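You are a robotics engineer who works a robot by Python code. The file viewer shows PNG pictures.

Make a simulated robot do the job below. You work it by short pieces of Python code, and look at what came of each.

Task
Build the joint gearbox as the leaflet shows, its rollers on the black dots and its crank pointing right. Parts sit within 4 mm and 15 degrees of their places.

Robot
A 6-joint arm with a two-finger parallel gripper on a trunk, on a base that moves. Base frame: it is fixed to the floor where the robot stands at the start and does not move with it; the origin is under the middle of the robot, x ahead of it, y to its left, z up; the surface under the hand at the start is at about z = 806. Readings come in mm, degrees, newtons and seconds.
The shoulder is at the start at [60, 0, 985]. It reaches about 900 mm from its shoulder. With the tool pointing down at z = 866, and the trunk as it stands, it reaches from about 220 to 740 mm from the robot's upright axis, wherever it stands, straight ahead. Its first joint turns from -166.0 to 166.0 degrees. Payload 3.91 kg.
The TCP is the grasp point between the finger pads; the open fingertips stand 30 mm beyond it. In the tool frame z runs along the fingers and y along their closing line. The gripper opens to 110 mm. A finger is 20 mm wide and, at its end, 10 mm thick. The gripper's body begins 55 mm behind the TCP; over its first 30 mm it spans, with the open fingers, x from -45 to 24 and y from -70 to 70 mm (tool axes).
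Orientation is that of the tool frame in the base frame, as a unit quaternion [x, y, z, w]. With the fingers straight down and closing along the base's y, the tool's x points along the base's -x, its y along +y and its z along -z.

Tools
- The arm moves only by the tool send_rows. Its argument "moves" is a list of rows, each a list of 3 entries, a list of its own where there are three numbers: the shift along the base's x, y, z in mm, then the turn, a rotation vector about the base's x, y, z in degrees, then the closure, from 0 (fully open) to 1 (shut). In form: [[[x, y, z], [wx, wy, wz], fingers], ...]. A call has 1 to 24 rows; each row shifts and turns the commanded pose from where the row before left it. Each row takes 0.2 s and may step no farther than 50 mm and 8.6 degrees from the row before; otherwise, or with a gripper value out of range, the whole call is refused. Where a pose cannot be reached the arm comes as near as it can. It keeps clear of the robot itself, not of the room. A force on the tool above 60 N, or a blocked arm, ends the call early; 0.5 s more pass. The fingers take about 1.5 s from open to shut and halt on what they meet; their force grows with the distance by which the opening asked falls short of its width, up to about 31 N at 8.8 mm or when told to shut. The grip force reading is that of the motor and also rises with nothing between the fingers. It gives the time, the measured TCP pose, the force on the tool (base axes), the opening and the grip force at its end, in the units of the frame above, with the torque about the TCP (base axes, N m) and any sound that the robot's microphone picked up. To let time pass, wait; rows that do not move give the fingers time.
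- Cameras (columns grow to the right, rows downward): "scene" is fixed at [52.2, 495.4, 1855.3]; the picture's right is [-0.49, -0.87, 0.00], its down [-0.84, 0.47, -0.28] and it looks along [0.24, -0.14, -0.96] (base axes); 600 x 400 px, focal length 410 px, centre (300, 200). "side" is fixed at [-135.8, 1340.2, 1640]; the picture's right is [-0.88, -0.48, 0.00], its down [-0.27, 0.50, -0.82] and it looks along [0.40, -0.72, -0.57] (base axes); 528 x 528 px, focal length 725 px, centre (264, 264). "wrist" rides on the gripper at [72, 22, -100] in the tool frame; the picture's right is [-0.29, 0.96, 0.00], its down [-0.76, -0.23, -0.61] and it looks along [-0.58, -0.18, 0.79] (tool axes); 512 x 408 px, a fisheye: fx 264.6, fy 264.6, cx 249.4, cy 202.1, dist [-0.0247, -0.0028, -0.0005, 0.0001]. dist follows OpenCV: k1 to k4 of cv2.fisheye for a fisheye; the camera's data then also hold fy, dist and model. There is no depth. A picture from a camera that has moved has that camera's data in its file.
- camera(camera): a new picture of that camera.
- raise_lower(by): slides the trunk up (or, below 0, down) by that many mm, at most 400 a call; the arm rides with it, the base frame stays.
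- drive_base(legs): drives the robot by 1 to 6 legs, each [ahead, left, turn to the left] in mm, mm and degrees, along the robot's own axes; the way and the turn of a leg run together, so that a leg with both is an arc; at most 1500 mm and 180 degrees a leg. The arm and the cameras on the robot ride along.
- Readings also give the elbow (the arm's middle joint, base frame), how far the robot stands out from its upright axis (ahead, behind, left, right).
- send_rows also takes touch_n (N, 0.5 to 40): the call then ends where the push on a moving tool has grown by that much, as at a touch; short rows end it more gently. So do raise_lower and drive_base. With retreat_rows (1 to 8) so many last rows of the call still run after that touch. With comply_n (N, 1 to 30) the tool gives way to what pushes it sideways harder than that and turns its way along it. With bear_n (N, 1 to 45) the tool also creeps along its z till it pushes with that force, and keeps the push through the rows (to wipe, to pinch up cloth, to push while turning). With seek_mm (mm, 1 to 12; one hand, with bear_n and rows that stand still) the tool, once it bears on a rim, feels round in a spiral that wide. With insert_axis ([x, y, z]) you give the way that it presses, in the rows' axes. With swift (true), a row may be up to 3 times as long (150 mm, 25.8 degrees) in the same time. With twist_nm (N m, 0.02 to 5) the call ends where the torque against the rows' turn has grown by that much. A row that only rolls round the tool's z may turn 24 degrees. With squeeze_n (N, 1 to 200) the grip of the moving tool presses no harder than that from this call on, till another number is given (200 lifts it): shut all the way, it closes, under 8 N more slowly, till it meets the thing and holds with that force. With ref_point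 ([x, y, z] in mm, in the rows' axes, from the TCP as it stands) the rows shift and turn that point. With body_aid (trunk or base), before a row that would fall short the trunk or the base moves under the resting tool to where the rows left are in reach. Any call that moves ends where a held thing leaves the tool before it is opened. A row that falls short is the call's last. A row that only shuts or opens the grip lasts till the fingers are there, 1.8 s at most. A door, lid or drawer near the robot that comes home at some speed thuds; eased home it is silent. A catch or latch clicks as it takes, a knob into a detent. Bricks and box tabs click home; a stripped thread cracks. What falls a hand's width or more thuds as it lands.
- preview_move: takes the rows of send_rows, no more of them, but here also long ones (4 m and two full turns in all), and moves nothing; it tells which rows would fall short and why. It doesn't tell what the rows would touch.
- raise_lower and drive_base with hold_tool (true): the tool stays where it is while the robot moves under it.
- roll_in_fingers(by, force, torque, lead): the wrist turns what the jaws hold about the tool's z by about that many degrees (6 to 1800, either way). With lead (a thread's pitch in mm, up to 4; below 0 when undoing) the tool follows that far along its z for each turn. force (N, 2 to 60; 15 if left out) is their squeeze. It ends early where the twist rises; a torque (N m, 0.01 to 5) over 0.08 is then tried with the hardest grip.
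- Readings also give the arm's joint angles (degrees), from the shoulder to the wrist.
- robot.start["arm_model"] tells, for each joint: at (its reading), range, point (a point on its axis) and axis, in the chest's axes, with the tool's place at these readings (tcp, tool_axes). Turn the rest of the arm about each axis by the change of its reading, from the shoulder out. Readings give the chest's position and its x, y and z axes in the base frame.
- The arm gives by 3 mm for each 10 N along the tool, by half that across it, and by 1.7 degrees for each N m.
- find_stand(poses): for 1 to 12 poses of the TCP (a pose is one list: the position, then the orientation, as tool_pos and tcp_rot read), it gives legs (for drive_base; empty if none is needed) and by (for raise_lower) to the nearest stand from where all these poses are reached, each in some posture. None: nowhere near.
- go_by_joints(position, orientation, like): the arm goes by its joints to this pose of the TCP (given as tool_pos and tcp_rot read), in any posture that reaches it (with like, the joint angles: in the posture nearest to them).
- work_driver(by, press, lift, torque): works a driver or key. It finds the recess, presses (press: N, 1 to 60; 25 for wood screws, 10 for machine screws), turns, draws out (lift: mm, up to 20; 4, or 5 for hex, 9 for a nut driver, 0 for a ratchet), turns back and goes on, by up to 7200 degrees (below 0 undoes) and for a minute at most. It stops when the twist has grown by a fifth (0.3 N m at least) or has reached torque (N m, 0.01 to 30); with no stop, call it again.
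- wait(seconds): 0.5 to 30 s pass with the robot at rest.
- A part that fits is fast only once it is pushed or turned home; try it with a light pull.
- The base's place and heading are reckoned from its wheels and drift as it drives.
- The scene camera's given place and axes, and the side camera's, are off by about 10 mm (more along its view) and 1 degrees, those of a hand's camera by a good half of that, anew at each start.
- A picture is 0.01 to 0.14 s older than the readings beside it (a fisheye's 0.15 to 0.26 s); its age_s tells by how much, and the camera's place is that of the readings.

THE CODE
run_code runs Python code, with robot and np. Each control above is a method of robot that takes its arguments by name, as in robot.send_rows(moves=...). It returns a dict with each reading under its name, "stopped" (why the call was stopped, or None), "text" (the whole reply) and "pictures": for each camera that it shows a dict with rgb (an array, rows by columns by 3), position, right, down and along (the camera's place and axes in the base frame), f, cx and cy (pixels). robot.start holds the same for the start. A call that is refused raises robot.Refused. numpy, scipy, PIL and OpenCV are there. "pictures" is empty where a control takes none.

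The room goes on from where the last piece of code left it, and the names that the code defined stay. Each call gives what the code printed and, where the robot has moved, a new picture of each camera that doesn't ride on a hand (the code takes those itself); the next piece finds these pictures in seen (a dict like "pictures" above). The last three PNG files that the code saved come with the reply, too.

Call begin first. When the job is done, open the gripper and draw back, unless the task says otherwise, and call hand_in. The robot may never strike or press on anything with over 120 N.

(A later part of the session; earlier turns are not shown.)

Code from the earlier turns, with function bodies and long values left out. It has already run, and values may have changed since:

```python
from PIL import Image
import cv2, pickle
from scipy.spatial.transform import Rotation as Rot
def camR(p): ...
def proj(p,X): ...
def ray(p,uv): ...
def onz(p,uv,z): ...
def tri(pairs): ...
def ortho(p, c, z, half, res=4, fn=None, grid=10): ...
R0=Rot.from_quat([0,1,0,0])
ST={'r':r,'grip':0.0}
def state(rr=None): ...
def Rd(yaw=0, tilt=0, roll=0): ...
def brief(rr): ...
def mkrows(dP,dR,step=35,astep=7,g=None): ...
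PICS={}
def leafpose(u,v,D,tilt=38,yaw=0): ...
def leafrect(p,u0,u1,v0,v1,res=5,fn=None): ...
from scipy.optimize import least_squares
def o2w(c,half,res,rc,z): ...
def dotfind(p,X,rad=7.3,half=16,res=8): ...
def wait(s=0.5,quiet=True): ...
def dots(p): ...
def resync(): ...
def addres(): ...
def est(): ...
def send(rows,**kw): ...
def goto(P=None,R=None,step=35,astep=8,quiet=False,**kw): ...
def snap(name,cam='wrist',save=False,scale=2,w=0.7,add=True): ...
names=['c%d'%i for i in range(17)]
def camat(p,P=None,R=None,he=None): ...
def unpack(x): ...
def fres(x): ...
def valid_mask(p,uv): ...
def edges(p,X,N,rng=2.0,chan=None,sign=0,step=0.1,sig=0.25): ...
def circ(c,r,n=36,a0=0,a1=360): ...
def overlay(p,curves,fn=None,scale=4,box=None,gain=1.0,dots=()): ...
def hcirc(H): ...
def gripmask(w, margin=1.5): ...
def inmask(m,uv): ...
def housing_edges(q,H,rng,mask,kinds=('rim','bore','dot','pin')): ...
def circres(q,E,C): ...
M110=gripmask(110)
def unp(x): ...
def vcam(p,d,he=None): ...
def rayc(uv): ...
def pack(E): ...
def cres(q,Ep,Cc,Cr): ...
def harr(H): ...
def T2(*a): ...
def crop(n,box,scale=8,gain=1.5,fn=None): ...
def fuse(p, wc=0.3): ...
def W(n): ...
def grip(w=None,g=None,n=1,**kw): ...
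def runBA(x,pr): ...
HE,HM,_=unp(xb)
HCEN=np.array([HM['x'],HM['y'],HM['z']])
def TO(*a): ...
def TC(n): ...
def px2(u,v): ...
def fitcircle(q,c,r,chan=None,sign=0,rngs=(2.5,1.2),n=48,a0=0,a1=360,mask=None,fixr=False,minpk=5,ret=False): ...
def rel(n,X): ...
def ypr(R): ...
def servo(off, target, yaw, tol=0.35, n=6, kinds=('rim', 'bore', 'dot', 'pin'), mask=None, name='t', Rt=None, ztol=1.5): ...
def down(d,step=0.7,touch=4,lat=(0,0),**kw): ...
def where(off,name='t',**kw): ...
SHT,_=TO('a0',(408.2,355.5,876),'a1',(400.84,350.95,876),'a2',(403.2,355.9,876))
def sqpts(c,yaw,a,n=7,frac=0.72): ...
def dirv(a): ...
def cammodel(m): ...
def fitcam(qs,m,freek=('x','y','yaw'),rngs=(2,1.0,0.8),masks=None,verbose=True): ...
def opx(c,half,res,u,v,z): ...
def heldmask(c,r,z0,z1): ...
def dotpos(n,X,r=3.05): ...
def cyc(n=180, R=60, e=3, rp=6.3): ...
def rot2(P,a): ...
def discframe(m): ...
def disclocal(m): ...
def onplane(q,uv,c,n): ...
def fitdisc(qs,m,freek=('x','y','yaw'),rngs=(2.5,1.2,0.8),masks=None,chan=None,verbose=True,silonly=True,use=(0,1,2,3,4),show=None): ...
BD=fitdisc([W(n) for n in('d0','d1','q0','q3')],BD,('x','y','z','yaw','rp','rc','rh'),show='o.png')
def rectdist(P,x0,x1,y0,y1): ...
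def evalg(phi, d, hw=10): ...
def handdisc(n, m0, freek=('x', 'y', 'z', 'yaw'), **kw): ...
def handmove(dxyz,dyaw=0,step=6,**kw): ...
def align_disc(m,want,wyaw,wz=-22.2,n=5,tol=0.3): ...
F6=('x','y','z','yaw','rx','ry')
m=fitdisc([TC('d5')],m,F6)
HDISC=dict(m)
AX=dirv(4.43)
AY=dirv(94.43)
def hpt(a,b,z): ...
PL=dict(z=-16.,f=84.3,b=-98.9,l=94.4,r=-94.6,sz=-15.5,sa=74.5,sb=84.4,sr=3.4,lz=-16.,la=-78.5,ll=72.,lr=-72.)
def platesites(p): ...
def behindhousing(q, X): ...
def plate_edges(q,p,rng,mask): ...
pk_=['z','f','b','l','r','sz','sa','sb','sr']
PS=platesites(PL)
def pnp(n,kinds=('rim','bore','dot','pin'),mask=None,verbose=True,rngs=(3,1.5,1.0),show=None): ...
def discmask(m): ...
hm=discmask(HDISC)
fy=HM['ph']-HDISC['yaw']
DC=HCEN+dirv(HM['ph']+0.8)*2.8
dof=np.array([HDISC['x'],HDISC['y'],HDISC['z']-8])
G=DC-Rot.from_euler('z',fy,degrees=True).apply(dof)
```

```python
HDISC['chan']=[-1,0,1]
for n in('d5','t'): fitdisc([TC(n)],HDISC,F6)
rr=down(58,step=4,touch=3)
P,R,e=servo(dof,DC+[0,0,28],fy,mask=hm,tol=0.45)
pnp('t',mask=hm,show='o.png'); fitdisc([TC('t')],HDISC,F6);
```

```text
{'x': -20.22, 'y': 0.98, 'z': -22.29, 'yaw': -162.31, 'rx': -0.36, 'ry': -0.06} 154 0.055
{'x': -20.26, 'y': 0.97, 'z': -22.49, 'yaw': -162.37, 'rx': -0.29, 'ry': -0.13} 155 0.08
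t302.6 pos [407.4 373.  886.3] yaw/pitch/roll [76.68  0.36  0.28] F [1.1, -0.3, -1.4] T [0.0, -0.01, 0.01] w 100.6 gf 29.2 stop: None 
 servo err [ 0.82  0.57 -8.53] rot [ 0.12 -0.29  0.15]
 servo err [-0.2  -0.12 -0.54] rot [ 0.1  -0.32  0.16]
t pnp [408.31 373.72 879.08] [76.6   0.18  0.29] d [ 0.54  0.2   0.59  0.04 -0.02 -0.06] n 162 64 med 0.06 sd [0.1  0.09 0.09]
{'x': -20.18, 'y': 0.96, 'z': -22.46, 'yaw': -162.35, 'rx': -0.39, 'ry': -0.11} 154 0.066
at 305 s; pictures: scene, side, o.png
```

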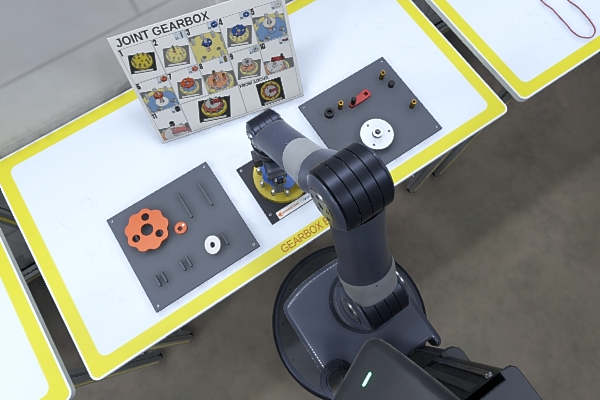

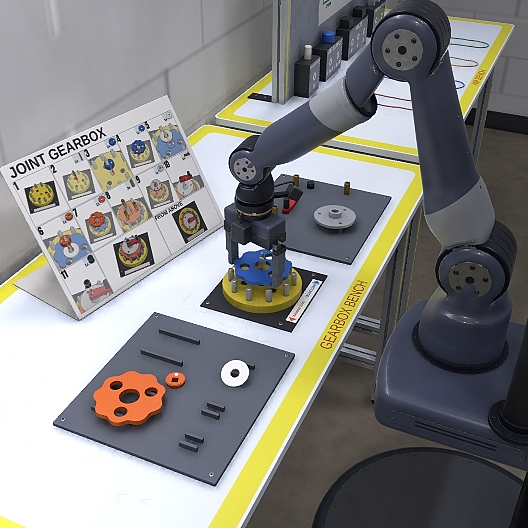

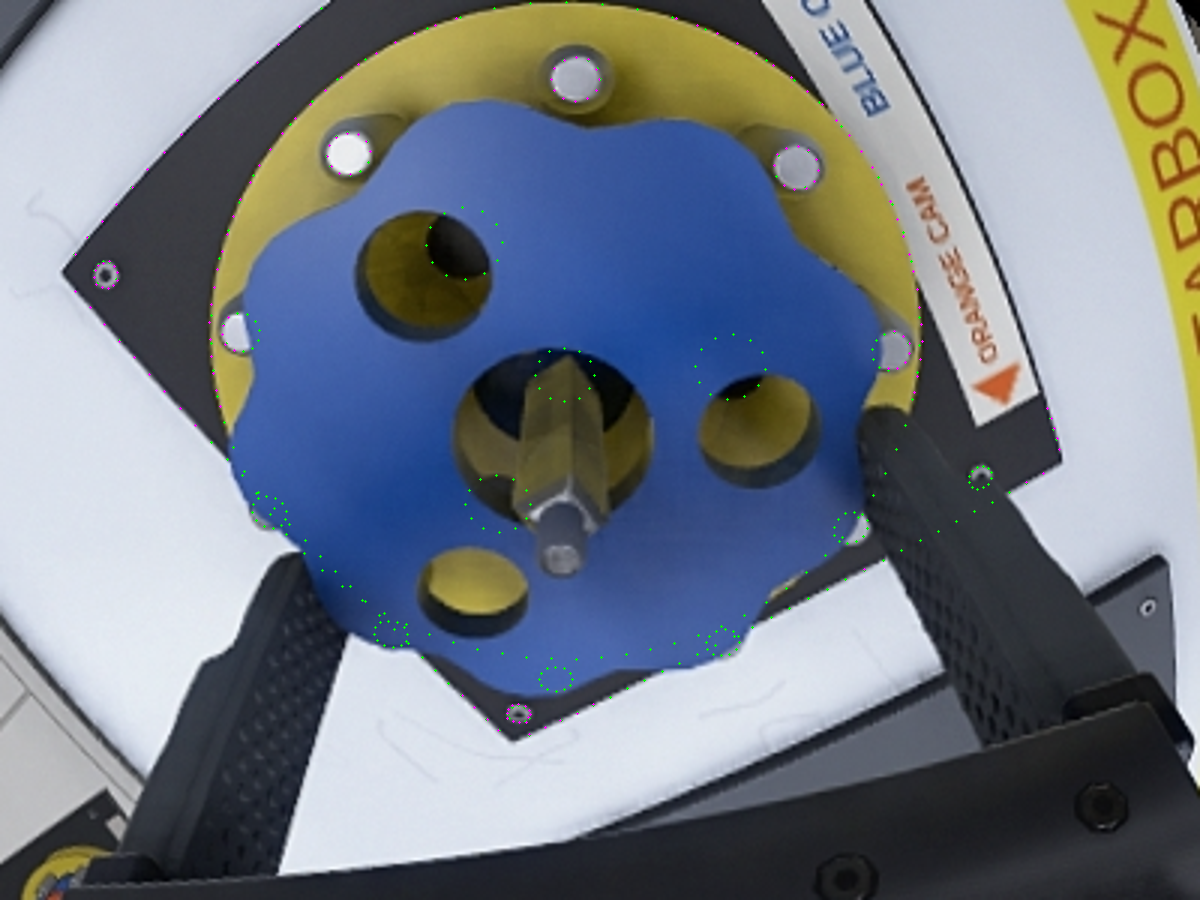

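```python
dof=np.array([-20.2,0.97,-30.45])
def step_in(off,tgt,dz,mask,step=0.7,touch=3,gain=0.8,e=None,**kw):
    if e is None: e=where(off,mask=mask,**kw)+HCEN-tgt
    rr=down(dz,step=step,touch=touch,lat=-gain*e[:2])
    e=where(off,mask=mask,**kw)+HCEN-tgt; print('  err to seat',e); return rr,e
rr,e=step_in(dof,DC,8,hm,e=np.array([0.2,0.12,0]))
if not rr['stopped']: rr,e=step_in(dof,DC,e[2]-11,hm,e=e)
pnp('t',mask=hm,show='o.png'); fitdisc([TC('t')],HDISC,F6);
```

```text
t307.2 pos [408.3 375.  872.3] yaw/pitch/roll [76.51  0.29  0.37] F [-2.3, -1.6, -1.3] T [0.01, 0.02, -0.11] w 100.6 gf 29.8 stop: stopped in row 11: the force on the tool changed by as much as was asked; the commanded pose now lies on the row's line, as far along as the tool got 
  point vs housing centre [ 0.33 -1.94 22.13] ypr [76.6   0.23  0.31] meanF [-0.11, -0.5, -1.17] T [0.02, -0.05, 0.01] w 100.6
  err to seat [ 0.07  0.85 22.13]
t pnp [408.19 374.44 872.81] [76.6   0.23  0.31] d [ 0.19  0.09  0.62  0.03 -0.09  0.02] n 188 59 med 0.07 sd [0.09 0.08 0.08]
{'x': -20.27, 'y': 0.95, 'z': -22.63, 'yaw': -162.43, 'rx': -0.45, 'ry': -0.69} 159 0.07
at 308 s; pictures: scene, side, o.png
```

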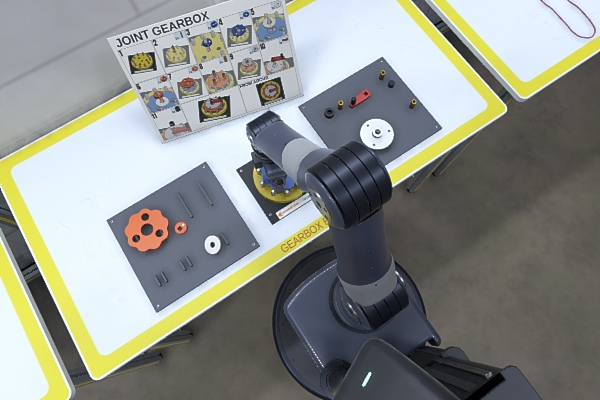

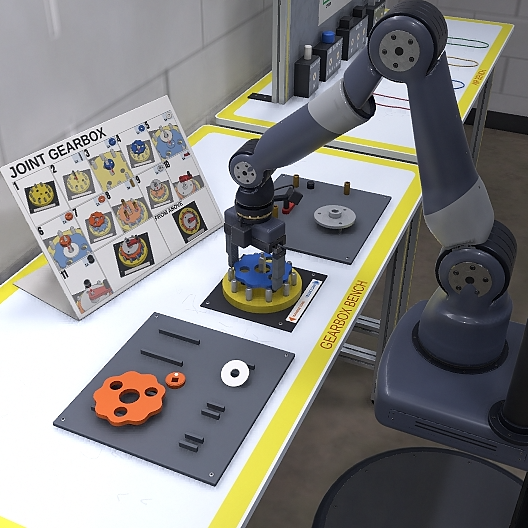

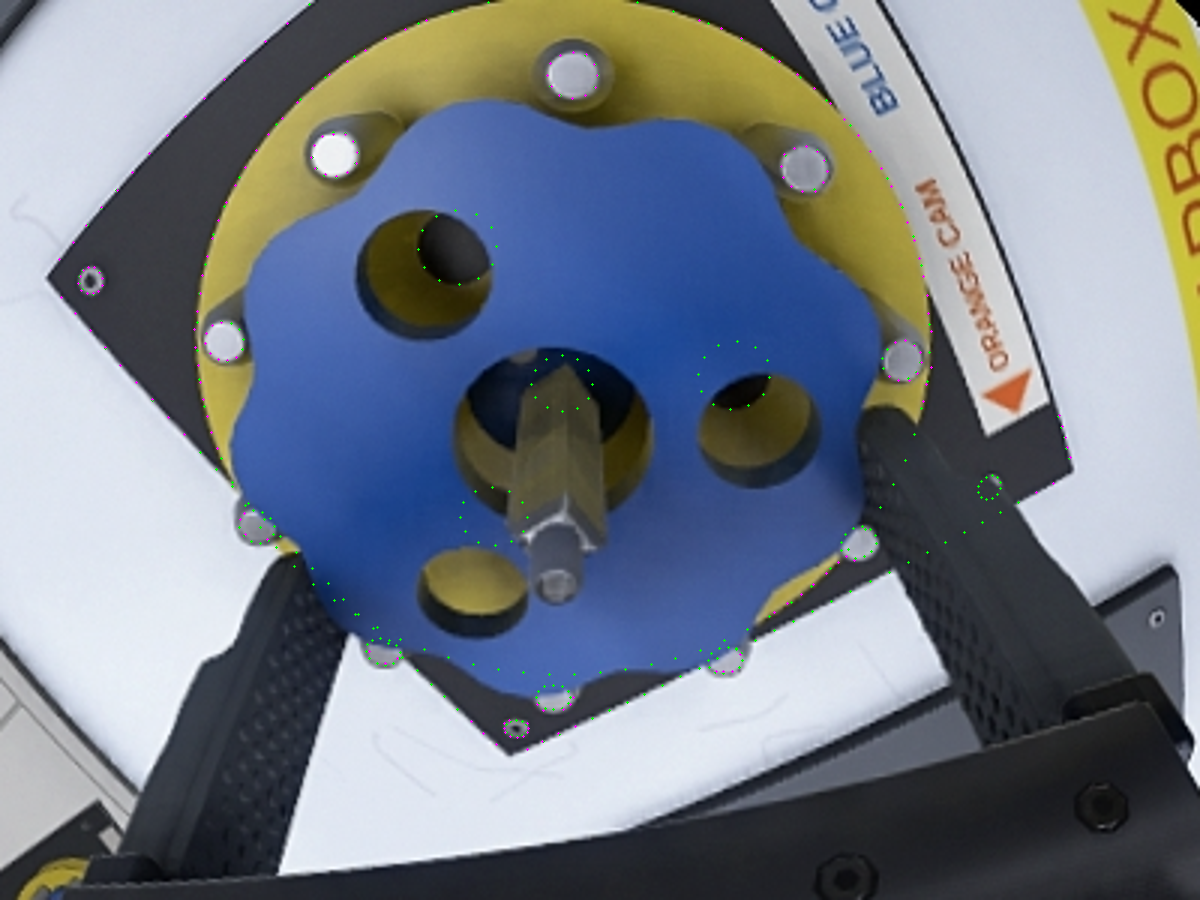

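```python
dof=np.array([-20.2,0.97,-30.6])
send([[[0,-0.9,1.0],[0,0,0],1.0]]); e=where(dof,mask=hm)+HCEN-DC; print(e)
rr,e=step_in(dof,DC,5,hm,e=e,step=0.5)
if not rr['stopped']: rr,e=step_in(dof,DC,e[2]-10.5,hm,e=e,step=0.6)
pnp('t',mask=hm,show='o.png'); fitdisc([TC('t')],HDISC,F6);
```

```text
point vs housing centre [ 0.24 -2.81 22.07] ypr [76.6   0.22  0.33] meanF [-0.05, 0.1, -1.61] T [0.01, -0.01, 0.02] w 100.6
[-0.01 -0.02 22.07]
t311.4 pos [407.7 374.2 867. ] yaw/pitch/roll [76.6   0.29  0.37] F [0.6, -0.1, -2.4] T [0.02, 0.02, -0.02] w 100.6 gf 29.3 stop: None 
  point vs housing centre [ 0.77 -2.61 17.06] ypr [76.6   0.23  0.33] meanF [0.08, 0.0, -1.75] T [0.04, -0.07, 0.01] w 100.6
  err to seat [ 0.51  0.18 17.06]
t314.8 pos [407.5 373.9 861.3] yaw/pitch/roll [76.6   0.29  0.37] F [0.1, -0.1, -1.8] T [0.05, -0.02, -0.05] w 100.6 gf 30.0 stop: None 
  point vs housing centre [ 0.53 -2.58 10.67] ypr [76.58  0.24  0.34] meanF [0.07, 0.18, -1.58] T [0.05, 0.0, 0.0] w 100.6
  err to seat [ 0.27  0.21 10.67]
t pnp [408.41 373.8  861.5 ] [76.58  0.24  0.34] d [ 1.   -0.11  0.23  0.04 -0.05  0.01] n 212 49 med 0.08 sd [0.07 0.07 0.06]
{'x': -20.26, 'y': 1.01, 'z': -22.54, 'yaw': -162.32, 'rx': -0.49, 'ry': -0.6} 155 0.065
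at 316 s; pictures: scene, side, o.png
```

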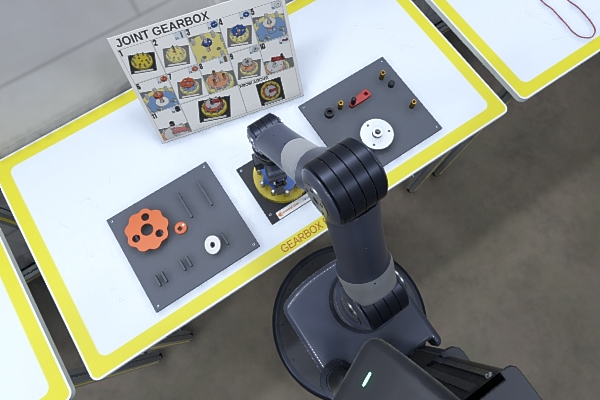

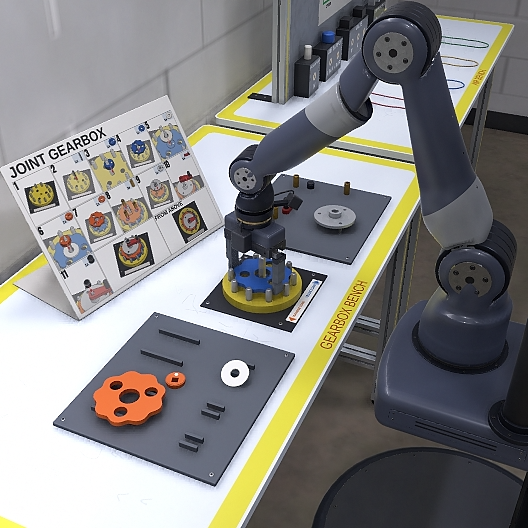

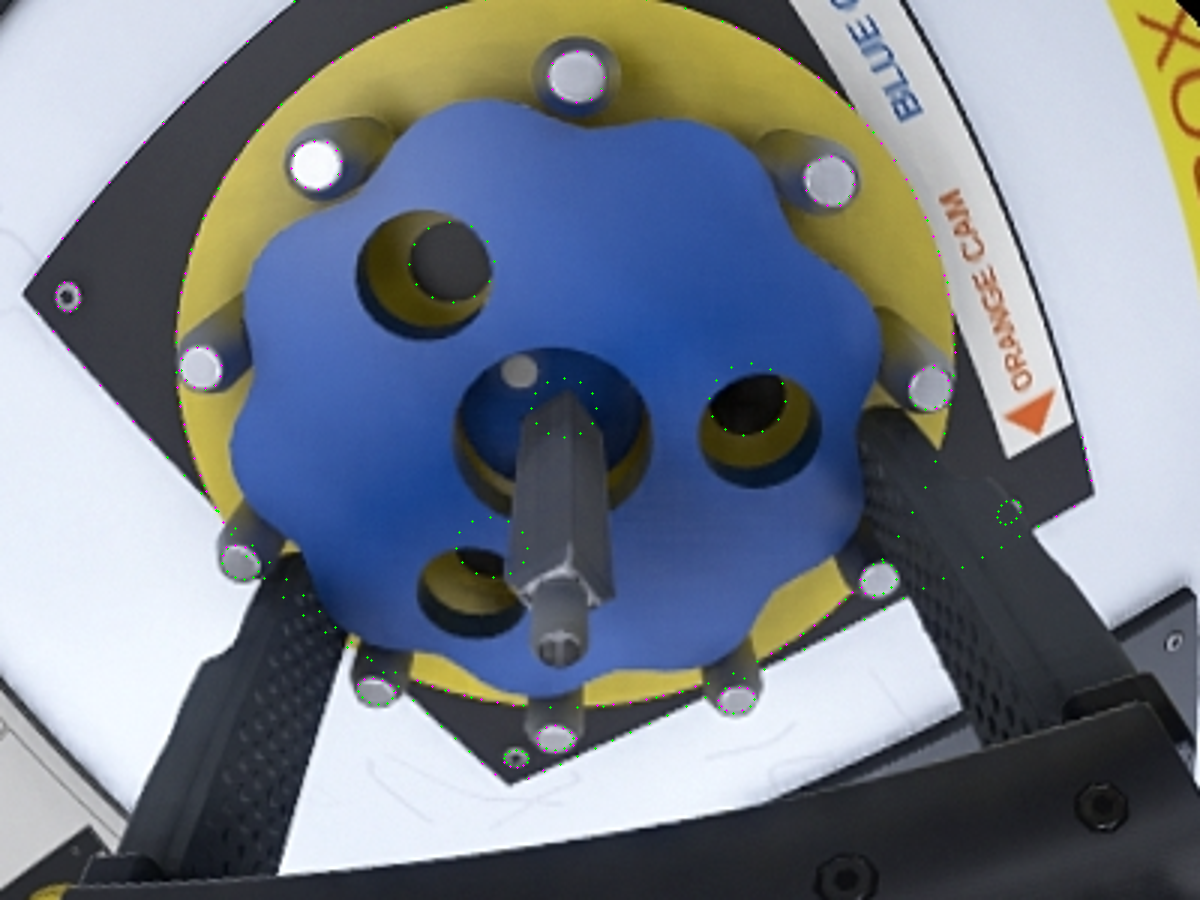

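```python
rr,e=step_in(dof,DC,7,hm,e=e,step=0.5,touch=3.5)
if not rr['stopped']: rr,e=step_in(dof,DC,e[2]+2.5,hm,e=e,step=0.5,touch=3.5,gain=0.3)
pnp('t',mask=hm,show='o.png'); fitdisc([TC('t')],HDISC,F6,use=(0,2,3,4));
```

```text
t318.6 pos [407.3 372.4 855.1] yaw/pitch/roll [76.6   0.36  0.28] F [0.5, 1.9, -1.3] T [0.03, -0.02, 0.02] w 100.6 gf 29.8 stop: None 
  point vs housing centre [ 0.2  -3.51  3.93] ypr [76.62  0.21  0.3 ] meanF [0.07, 1.78, -1.16] T [-0.01, -0.02, 0.0] w 100.6
  err to seat [-0.06 -0.72  3.93]
t322.0 pos [407. 374. 851.] yaw/pitch/roll [76.6   0.18  0.14] F [0.6, 0.7, -1.2] T [0.06, -0.03, 0.03] w 100.6 gf 29.6 stop: stopped in row 11: the force on the tool changed by as much as was asked; the commanded pose now lies on the row's line, as far along as the tool got 
  point vs housing centre [ 0.33 -2.86 -0.07] ypr [76.66  0.12  0.22] meanF [-0.12, 0.05, -1.4] T [0.03, -0.03, -0.03] w 100.6
  err to seat [ 0.08 -0.07 -0.07]
t pnp [408.12 373.48 850.8 ] [76.66  0.12  0.22] d [ 0.2  -0.54 -0.47  0.03 -0.02  0.03] n 199 42 med 0.08 sd [0.07 0.06 0.06]
{'x': -20.26, 'y': 1.01, 'z': -22.51, 'yaw': -162.31, 'rx': -0.49, 'ry': -0.43} 131 0.064
at 323 s; pictures: scene, side, o.png
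```

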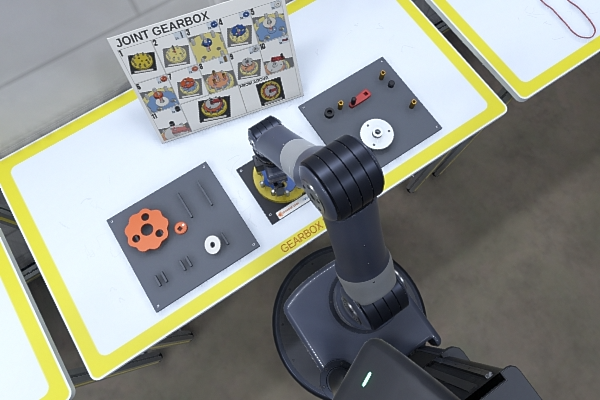

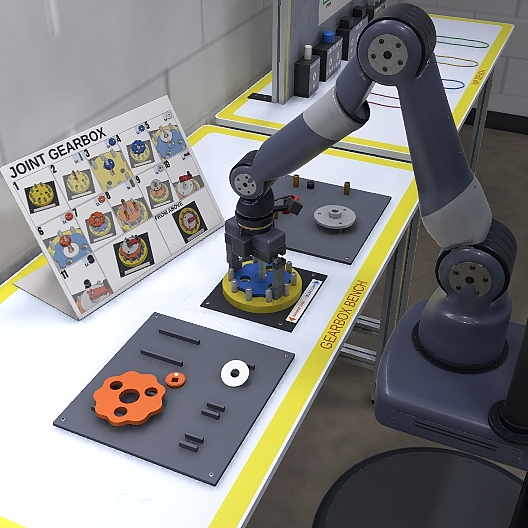

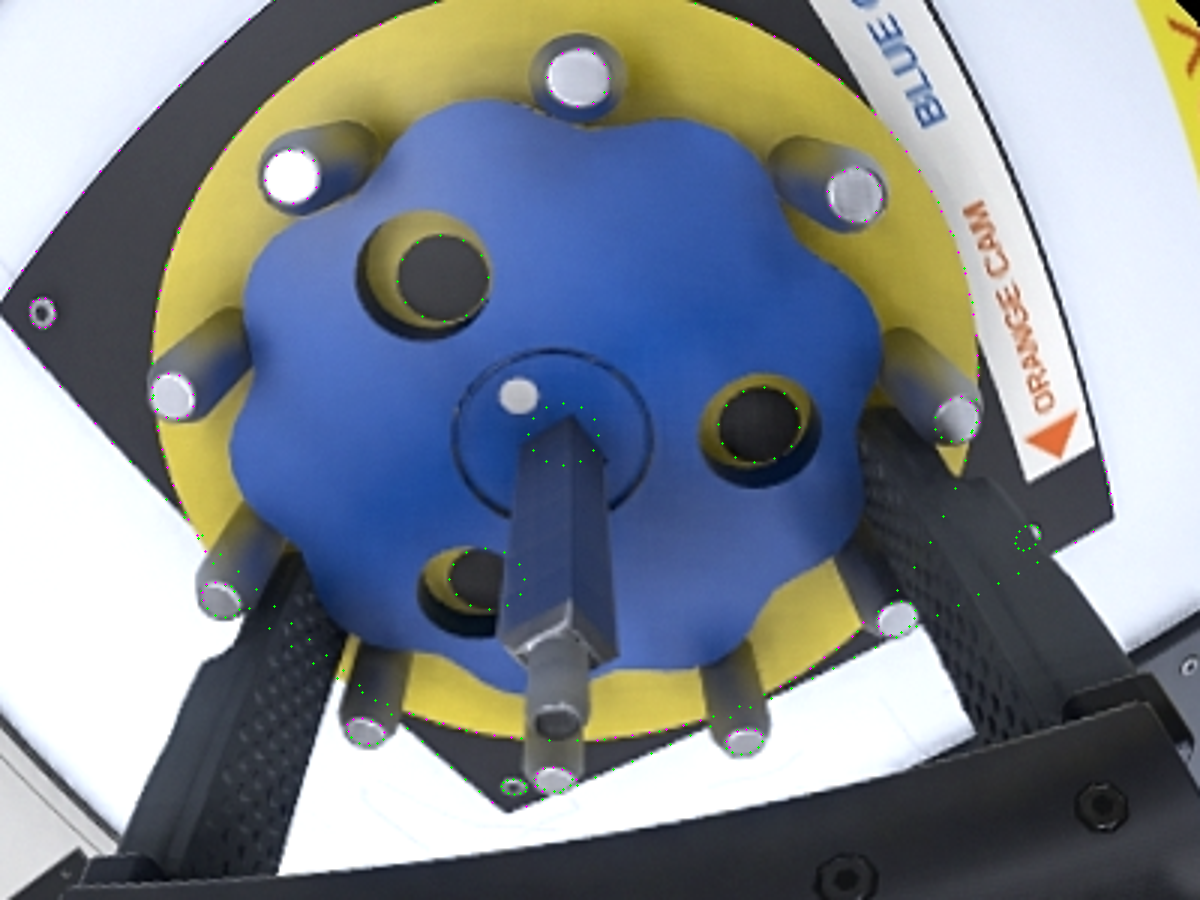

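```python
def up(d,step=2,touch=6):
    n=int(np.ceil(d/step)); rows=[[[0,0,d/n],[0,0,0],ST['grip']] for i in range(n)]
    while rows:
        rr=send(rows[:24],touch_n=touch); rows=rows[24:]
        if rr['stopped']: break
    brief(rr); return rr
brief(grip(w=107,n=2)); rr=up(30,2)
if not rr['stopped']:
    goto(est()[0]+[0,0,60],step=20); snap('a5'); pnp('a5',kinds=('rim','pin'))
    BDs=fitdisc([W('a5')],dict(BD,x=DC[0],y=DC[1],z=HCEN[2]+8,yaw=HM['ph'],chan=[-1,0,1]),('x','y','z','yaw'),use=(0,2,3,4)); print(DC)
    goto([330,590,945],Rd(76),quiet=True); grip(w=90)
    goto([321,600,885],Rd(90)); snap('w0')
    goto([321,600,885],Rd(0)); snap('w1')
    goto([321,600,885],Rd(-90)); snap('w2')
    ims=[ortho(W(n),(321,598),818,38,8) for n in('w0','w1','w2')]
    Image.fromarray(np.clip(np.hstack(ims)*1.2,0,255).astype(np.uint8)).save('o.png')
```

```text
t323.2 pos [407.7 373.7 850.8] yaw/pitch/roll [76.6   0.18  0.14] F [0.0, 0.6, 0.9] T [-0.01, -0.02, 0.03] w 106.6 gf 0.0 stop: None 
t326.5 pos [407.4 373.5 879.9] yaw/pitch/roll [76.6   0.18  0.14] F [-0.4, -0.2, 0.0] T [0.05, 0.02, 0.01] w 106.6 gf 0.0 stop: None 
t327.5 pos [407.5 374.8 940.1] yaw/pitch/roll [76.6   0.36  0.28] F [0.9, -0.5, -0.1] T [-0.03, 0.02, 0.0] w 106.6 gf 0.0 stop: None 
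a5 pnp [407.51 374.16 941.12] [76.68  0.11  0.25] d [ 0.44  0.46 -0.18  0.07 -0.05  0.04] n 317 93 med 0.10 sd [0.13 0.12 0.08]
{'x': 402.39, 'y': 354.05, 'z': 828.06, 'yaw': -85.61} 162 0.077
[402.31 354.09 820.32]
t332.2 pos [321.5 602.2 883.9] yaw/pitch/roll [90.08 -0.16 -0.16] F [-0.4, 0.3, -0.8] T [0.0, 0.01, -0.01] w 89.9 gf 0.0 stop: None 
t335.8 pos [321.6 597.6 884.9] yaw/pitch/roll [-0.11 -0.23 -0.34] F [0.3, -0.3, 0.0] T [0.03, 0.03, 0.0] w 89.9 gf 0.1 stop: None 
t339.3 pos [321.7 597.2 884.9] yaw/pitch/roll [-90.    -0.08   0.24] F [0.3, -0.1, -0.2] T [0.02, -0.05, -0.01] w 89.9 gf 0.0 stop: None
at 340 s; pictures: scene, side, o.png
```

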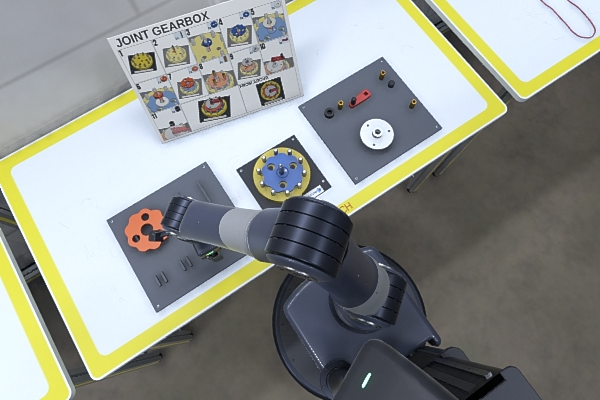

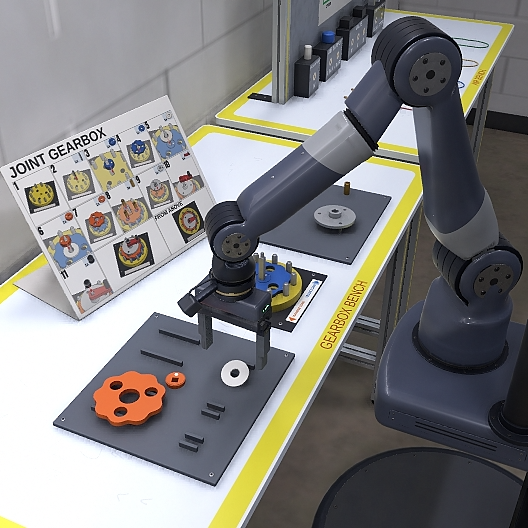

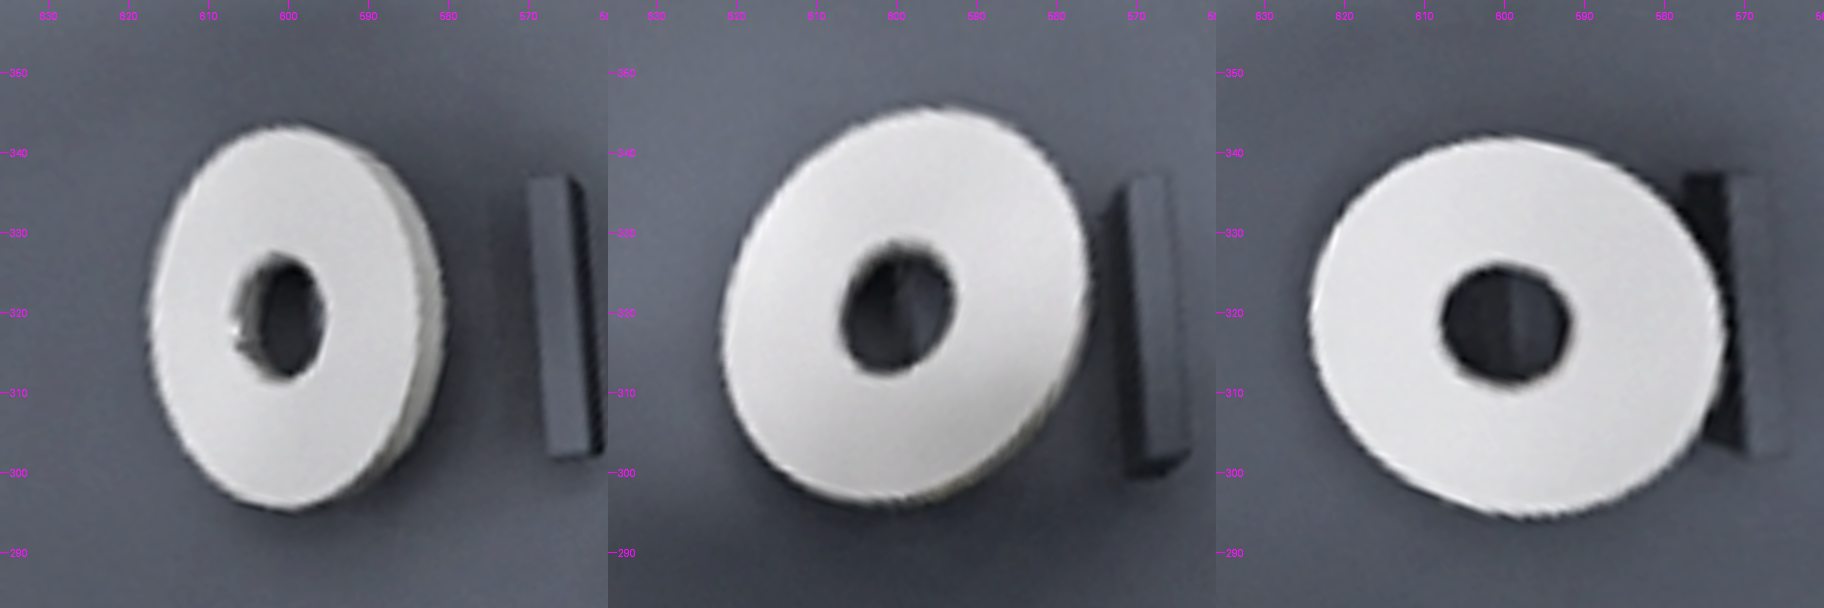

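```python
def ringframe(m):
    R=Rot.from_euler('x',m['rx'],degrees=True)*Rot.from_euler('y',m['ry'],degrees=True)
    return np.array([m['x'],m['y'],m['z']]),R.as_matrix()
def ringlocal(m):
    X,N=circ((0,0,0),m['ro'],60); X2,N2=circ((0,0,0),m['ri'],30); X3,N3=circ((0,0,-m['t']),m['ro'],60); X4,N4=circ((0,0,-m['t']),m['ri'],30)
    return np.vstack([X,X2,X3,X4]),np.vstack([N,-N2,N3,-N4]),np.r_[np.zeros(90),np.ones(90)]
def fitring(qs,m,freek,rngs=(3,1.5,0.8),chan=[.33,.33,.33],sign=-1,masks=None,show=None,minpk=12):
    m=dict(m)
    for rng in rngs:
        E=[]
        for i,q in enumerate(qs):
            c,M=ringframe(m); L,Nl,K=ringlocal(m); X=c+L@M.T; N=Nl@M.T
            uv,pk,ok,so=edges(q,X,N,rng,chan,sign); facing=((q['position']-X)*N).sum(1)>0
            ok&=(pk>minpk)&(facing==(K==1))&~inmask(masks[i] if masks else gripmask(q['w']),uv); E.append((uv[ok],ok))
        def f(y):
            mm=dict(m); mm.update(zip(freek,y)); c,M=ringframe(mm); L,Nl,K=ringlocal(mm); X=c+L@M.T; N=Nl@M.T; rs=[]
            for q,(uv,ok) in zip(qs,E):
                d=ray(q,uv); t=((X[ok]-q['position'])@M[:,2])/(d@M[:,2]); rs.append(((q['position']+d*t[:,None]-X[ok])*N[ok]).sum(1))
            return np.concatenate(rs)
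        s=least_squares(f,[m[k] for k in freek],loss='cauchy',f_scale=0.25*rng); m.update(zip(freek,map(float,s.x)))
    print({k:round(v,2) for k,v in m.items()},len(s.fun),round(np.median(np.abs(s.fun)),3))
    if show:
        c,M=ringframe(m); overlay(qs[0],[c+ringlocal(m)[0]@M.T],show,7,gain=1.1,dots=E[0][0])
    return m
WS=dict(x=320,y=600,z=819,rx=-28,ry=2,ro=24,ri=8,t=3.5)
WS=fitring([W(n) for n in('w0','w1','w2')],WS,list(WS),show='o.png')
for n in('w0','w1','w2'): fitring([W(n)],WS,('x','y','z','rx','ry','t','ri'))
```

```text
{'x': 318.74, 'y': 600.4, 'z': 819.51, 'rx': -24.32, 'ry': -2.0, 'ro': 23.31, 'ri': 7.52, 't': 3.12} 236 0.268
{'x': 318.85, 'y': 600.37, 'z': 819.71, 'rx': -24.72, 'ry': -1.93, 'ro': 23.31, 'ri': 7.73, 't': 3.38} 84 0.115
{'x': 319.48, 'y': 600.45, 'z': 819.93, 'rx': -24.04, 'ry': -2.13, 'ro': 23.31, 'ri': 7.62, 't': 0.37} 89 0.111
{'x': 318.35, 'y': 600.41, 'z': 819.08, 'rx': -24.58, 'ry': -0.23, 'ro': 23.31, 'ri': 7.57, 't': 1.37} 90 0.083
at 340 s; pictures: o.png
```

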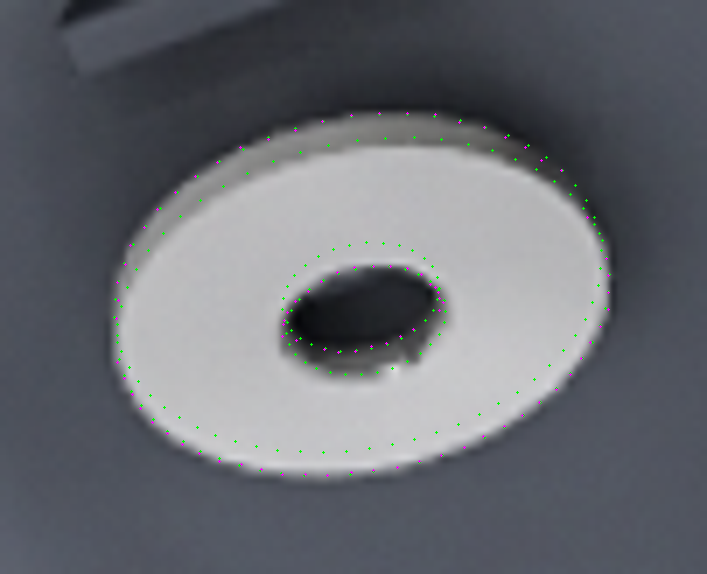

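```python
WS.update(t=4.0,ri=7.7,x=318.9,y=600.4,z=819.6)
RW=Rd(94.5,-24.4); nz=-RW.apply([0,0,1]); print(nz,ringframe(WS)[1][:,2])
cW=np.array([WS['x'],WS['y'],WS['z']])
goto([321,600,905],Rd(0),quiet=True); goto([321,610,900],Rd(94.5),quiet=True); grip(w=66)
goto(cW+nz*60,RW); goto(cW+nz*38,RW,step=8,touch_n=4); snap('w3',save=True)
mw=fitring([TC('w3')],dict(WS,x=0,y=0,z=-38,rx=0,ry=0),('x','y','z'),show='o.png')
fitring([TC('w3')],mw,('x','y','z','rx','ry'));
```

```text
[-0.03  0.41  0.91] [-0.03  0.41  0.91]
t347.5 pos [317.8 623.2 876. ] yaw/pitch/roll [94.68 24.28 -0.24] F [-0.9, 0.0, 0.3] T [0.01, 0.01, 0.02] w 65.8 gf 0.0 stop: None 
t348.8 pos [318.  612.4 853.6] yaw/pitch/roll [94.7  24.36 -0.15] F [-0.3, -0.5, -0.3] T [-0.01, -0.02, -0.01] w 65.8 gf 0.0 stop: None 
{'x': 3.63, 'y': -0.04, 'z': -37.68, 'rx': 0, 'ry': 0, 'ro': 23.31, 'ri': 7.7, 't': 4.0} 86 0.148
{'x': 3.48, 'y': -0.02, 'z': -37.33, 'rx': 0.32, 'ry': 0.64, 'ro': 23.31, 'ri': 7.7, 't': 4.0} 87 0.149
at 350 s; pictures: scene, side, w3.png, o.png
```

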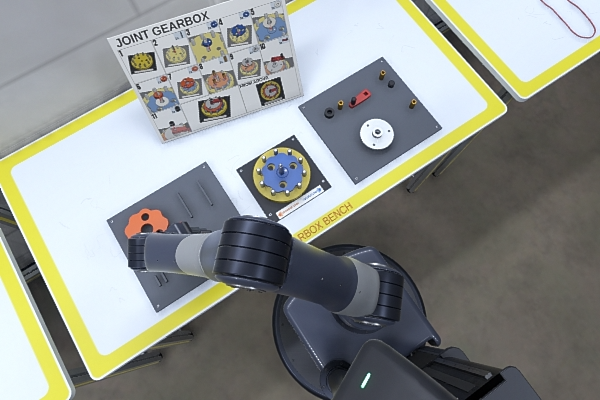

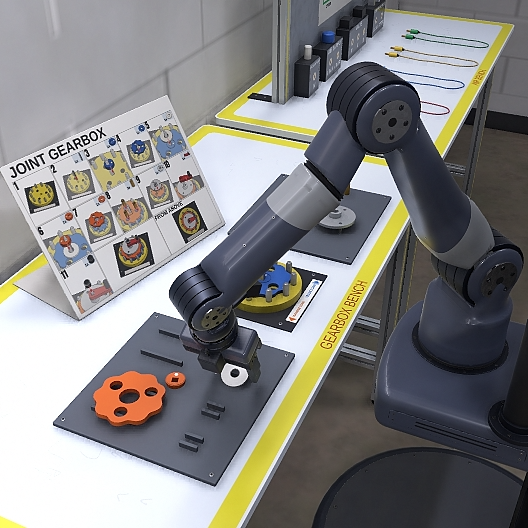

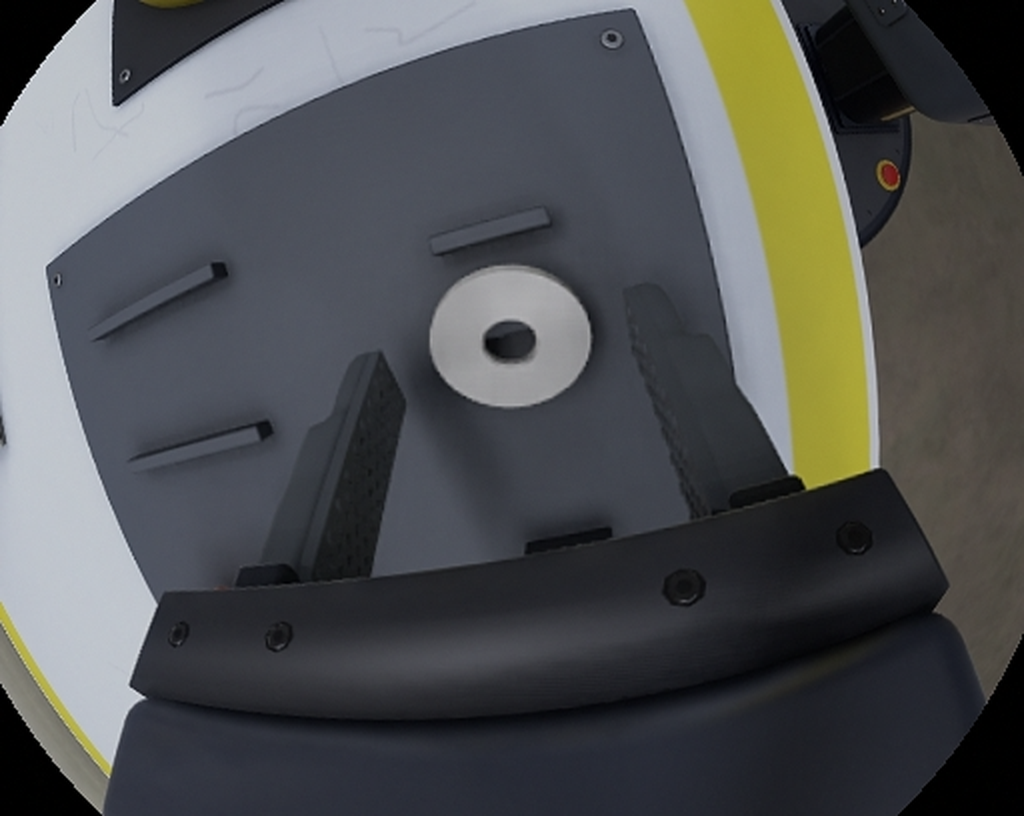

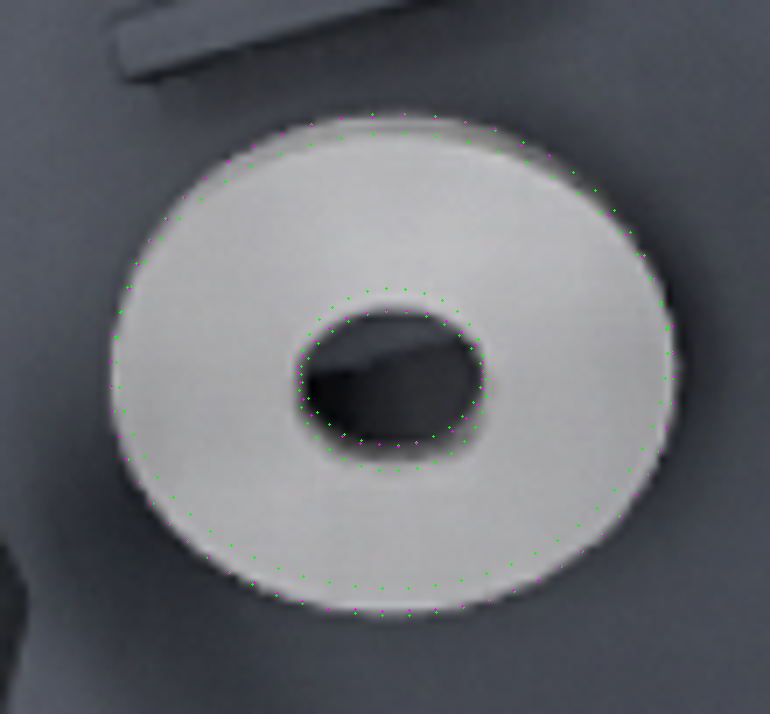

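```python
handmove([3.5,0,0]); rr=handmove([0,0,-12.7],step=1.2,touch_n=3); brief(rr)
snap('t'); mw=fitring([TC('t')],dict(mw,x=0,y=0,z=-25,t=3),('x','y','z'))
if abs(mw['x'])<2 and abs(mw['z']+25)<1.3:
    brief(grip(g=1.0,squeeze_n=15)); snap('t'); mw=fitring([TC('t')],mw,('x','y','z','rx','ry'))
    goto(est()[0]+[0,0,30],step=5); snap('w4',save=True); mw=fitring([TC('w4')],mw,('x','y','z','rx','ry'),show='o.png')
```

```text
t352.6 pos [317.4 612.4 840.9] yaw/pitch/roll [94.7  24.36 -0.15] F [-0.3, -0.4, 0.2] T [0.0, -0.01, -0.01] w 65.8 gf 0.1 stop: None 
{'x': -1.41, 'y': -0.43, 'z': -24.65, 'rx': 0, 'ry': 0, 'ro': 23.31, 'ri': 7.7, 't': 3} 83 0.094
t354.9 pos [317.6 611.4 840.8] yaw/pitch/roll [94.58 24.59  0.09] F [0.1, 0.3, -1.1] T [0.0, 0.01, 0.01] w 43.9 gf 15.0 stop: None 
{'x': -1.0, 'y': -0.22, 'z': -24.59, 'rx': 0.6, 'ry': -0.26, 'ro': 23.31, 'ri': 7.7, 't': 3} 62 0.069
t357.2 pos [318.4 610.5 871.2] yaw/pitch/roll [94.58 24.59  0.09] F [0.3, 0.4, -0.8] T [-0.02, 0.01, -0.03] w 43.9 gf 14.5 stop: None 
{'x': -1.08, 'y': -0.23, 'z': -24.44, 'rx': 0.75, 'ry': -0.12, 'ro': 23.31, 'ri': 7.7, 't': 3} 65 0.082
at 358 s; pictures: scene, side, w4.png, o.png
```

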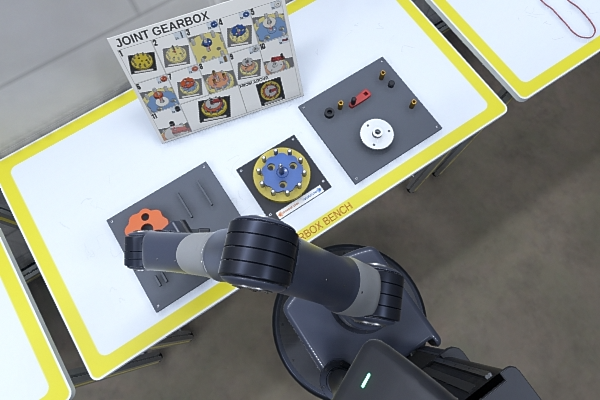

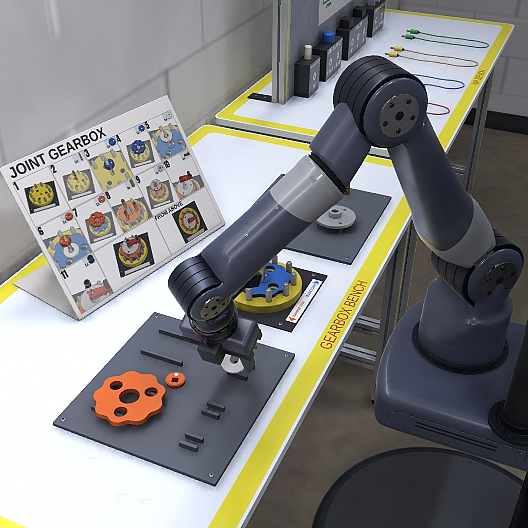

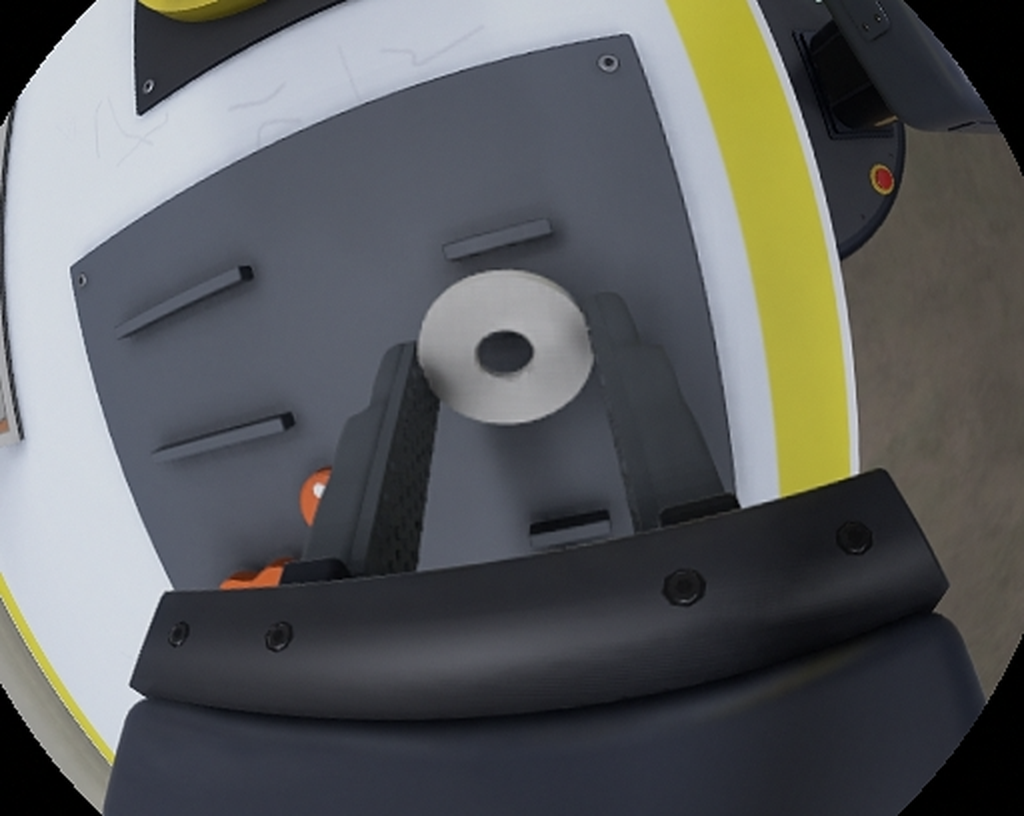

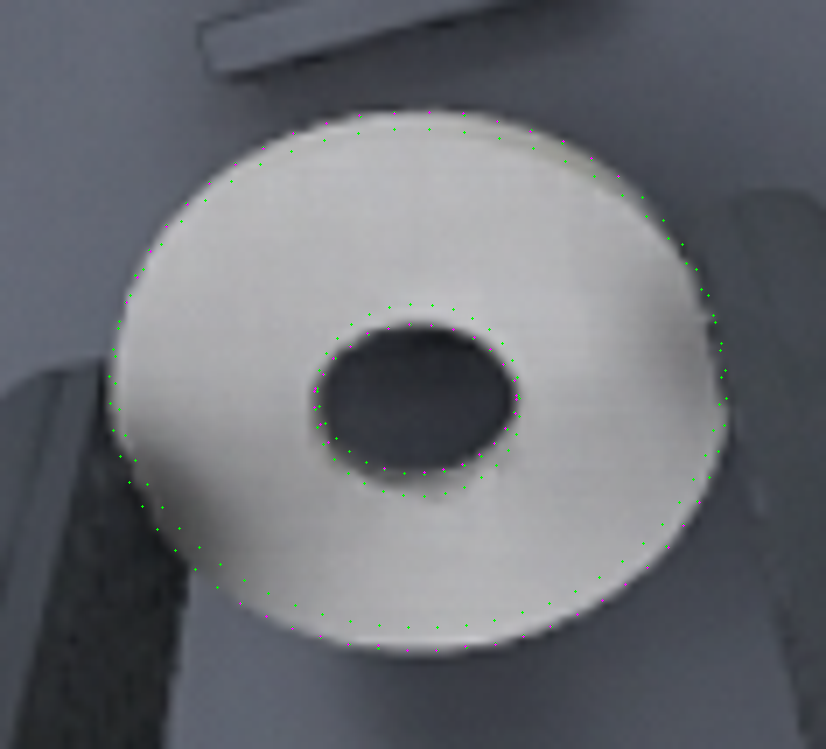

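```python
goto([330,590,940],Rd(94.4),quiet=True); goto([403,357,945],Rd(4.4))
wof=np.array([-1.3,-0.2,-27.2]); hm=heldmask((-1,0),23.5,-24,-28); KP=('rim','pin')
servo(wof,[HCEN[0],HCEN[1],SHT[2]+3],4.4,mask=hm,tol=0.9,kinds=KP,n=4)
rr=down(9,step=1,touch=3); e=where(wof,mask=hm,kinds=KP); crop('t',(195,120,315,225),9,gain=1.1,fn='o.png');
```

```text
t362.6 pos [401.9 356.7 945.2] yaw/pitch/roll [ 4.59 -0.34 -0.01] F [0.0, 0.6, 0.0] T [-0.04, -0.02, -0.02] w 43.9 gf 14.8 stop: None 
 servo err [  0.6    0.42 -28.39] rot [-0.08  0.38 -0.15]
 servo err [-0.73  0.3   1.23] rot [ 0.2  -0.34 -0.15]
t367.3 pos [403.6 356.6 907. ] yaw/pitch/roll [ 4.59  0.35 -0.22] F [0.5, 0.2, 0.3] T [-0.04, 0.02, 0.02] w 43.9 gf 14.5 stop: None 
  point vs housing centre [ 0.21 -0.32 59.93] ypr [ 4.56  0.33 -0.13] meanF [0.08, 0.24, 0.09] T [-0.03, 0.0, 0.0] w 43.9
at 368 s; pictures: scene, side, o.png
```

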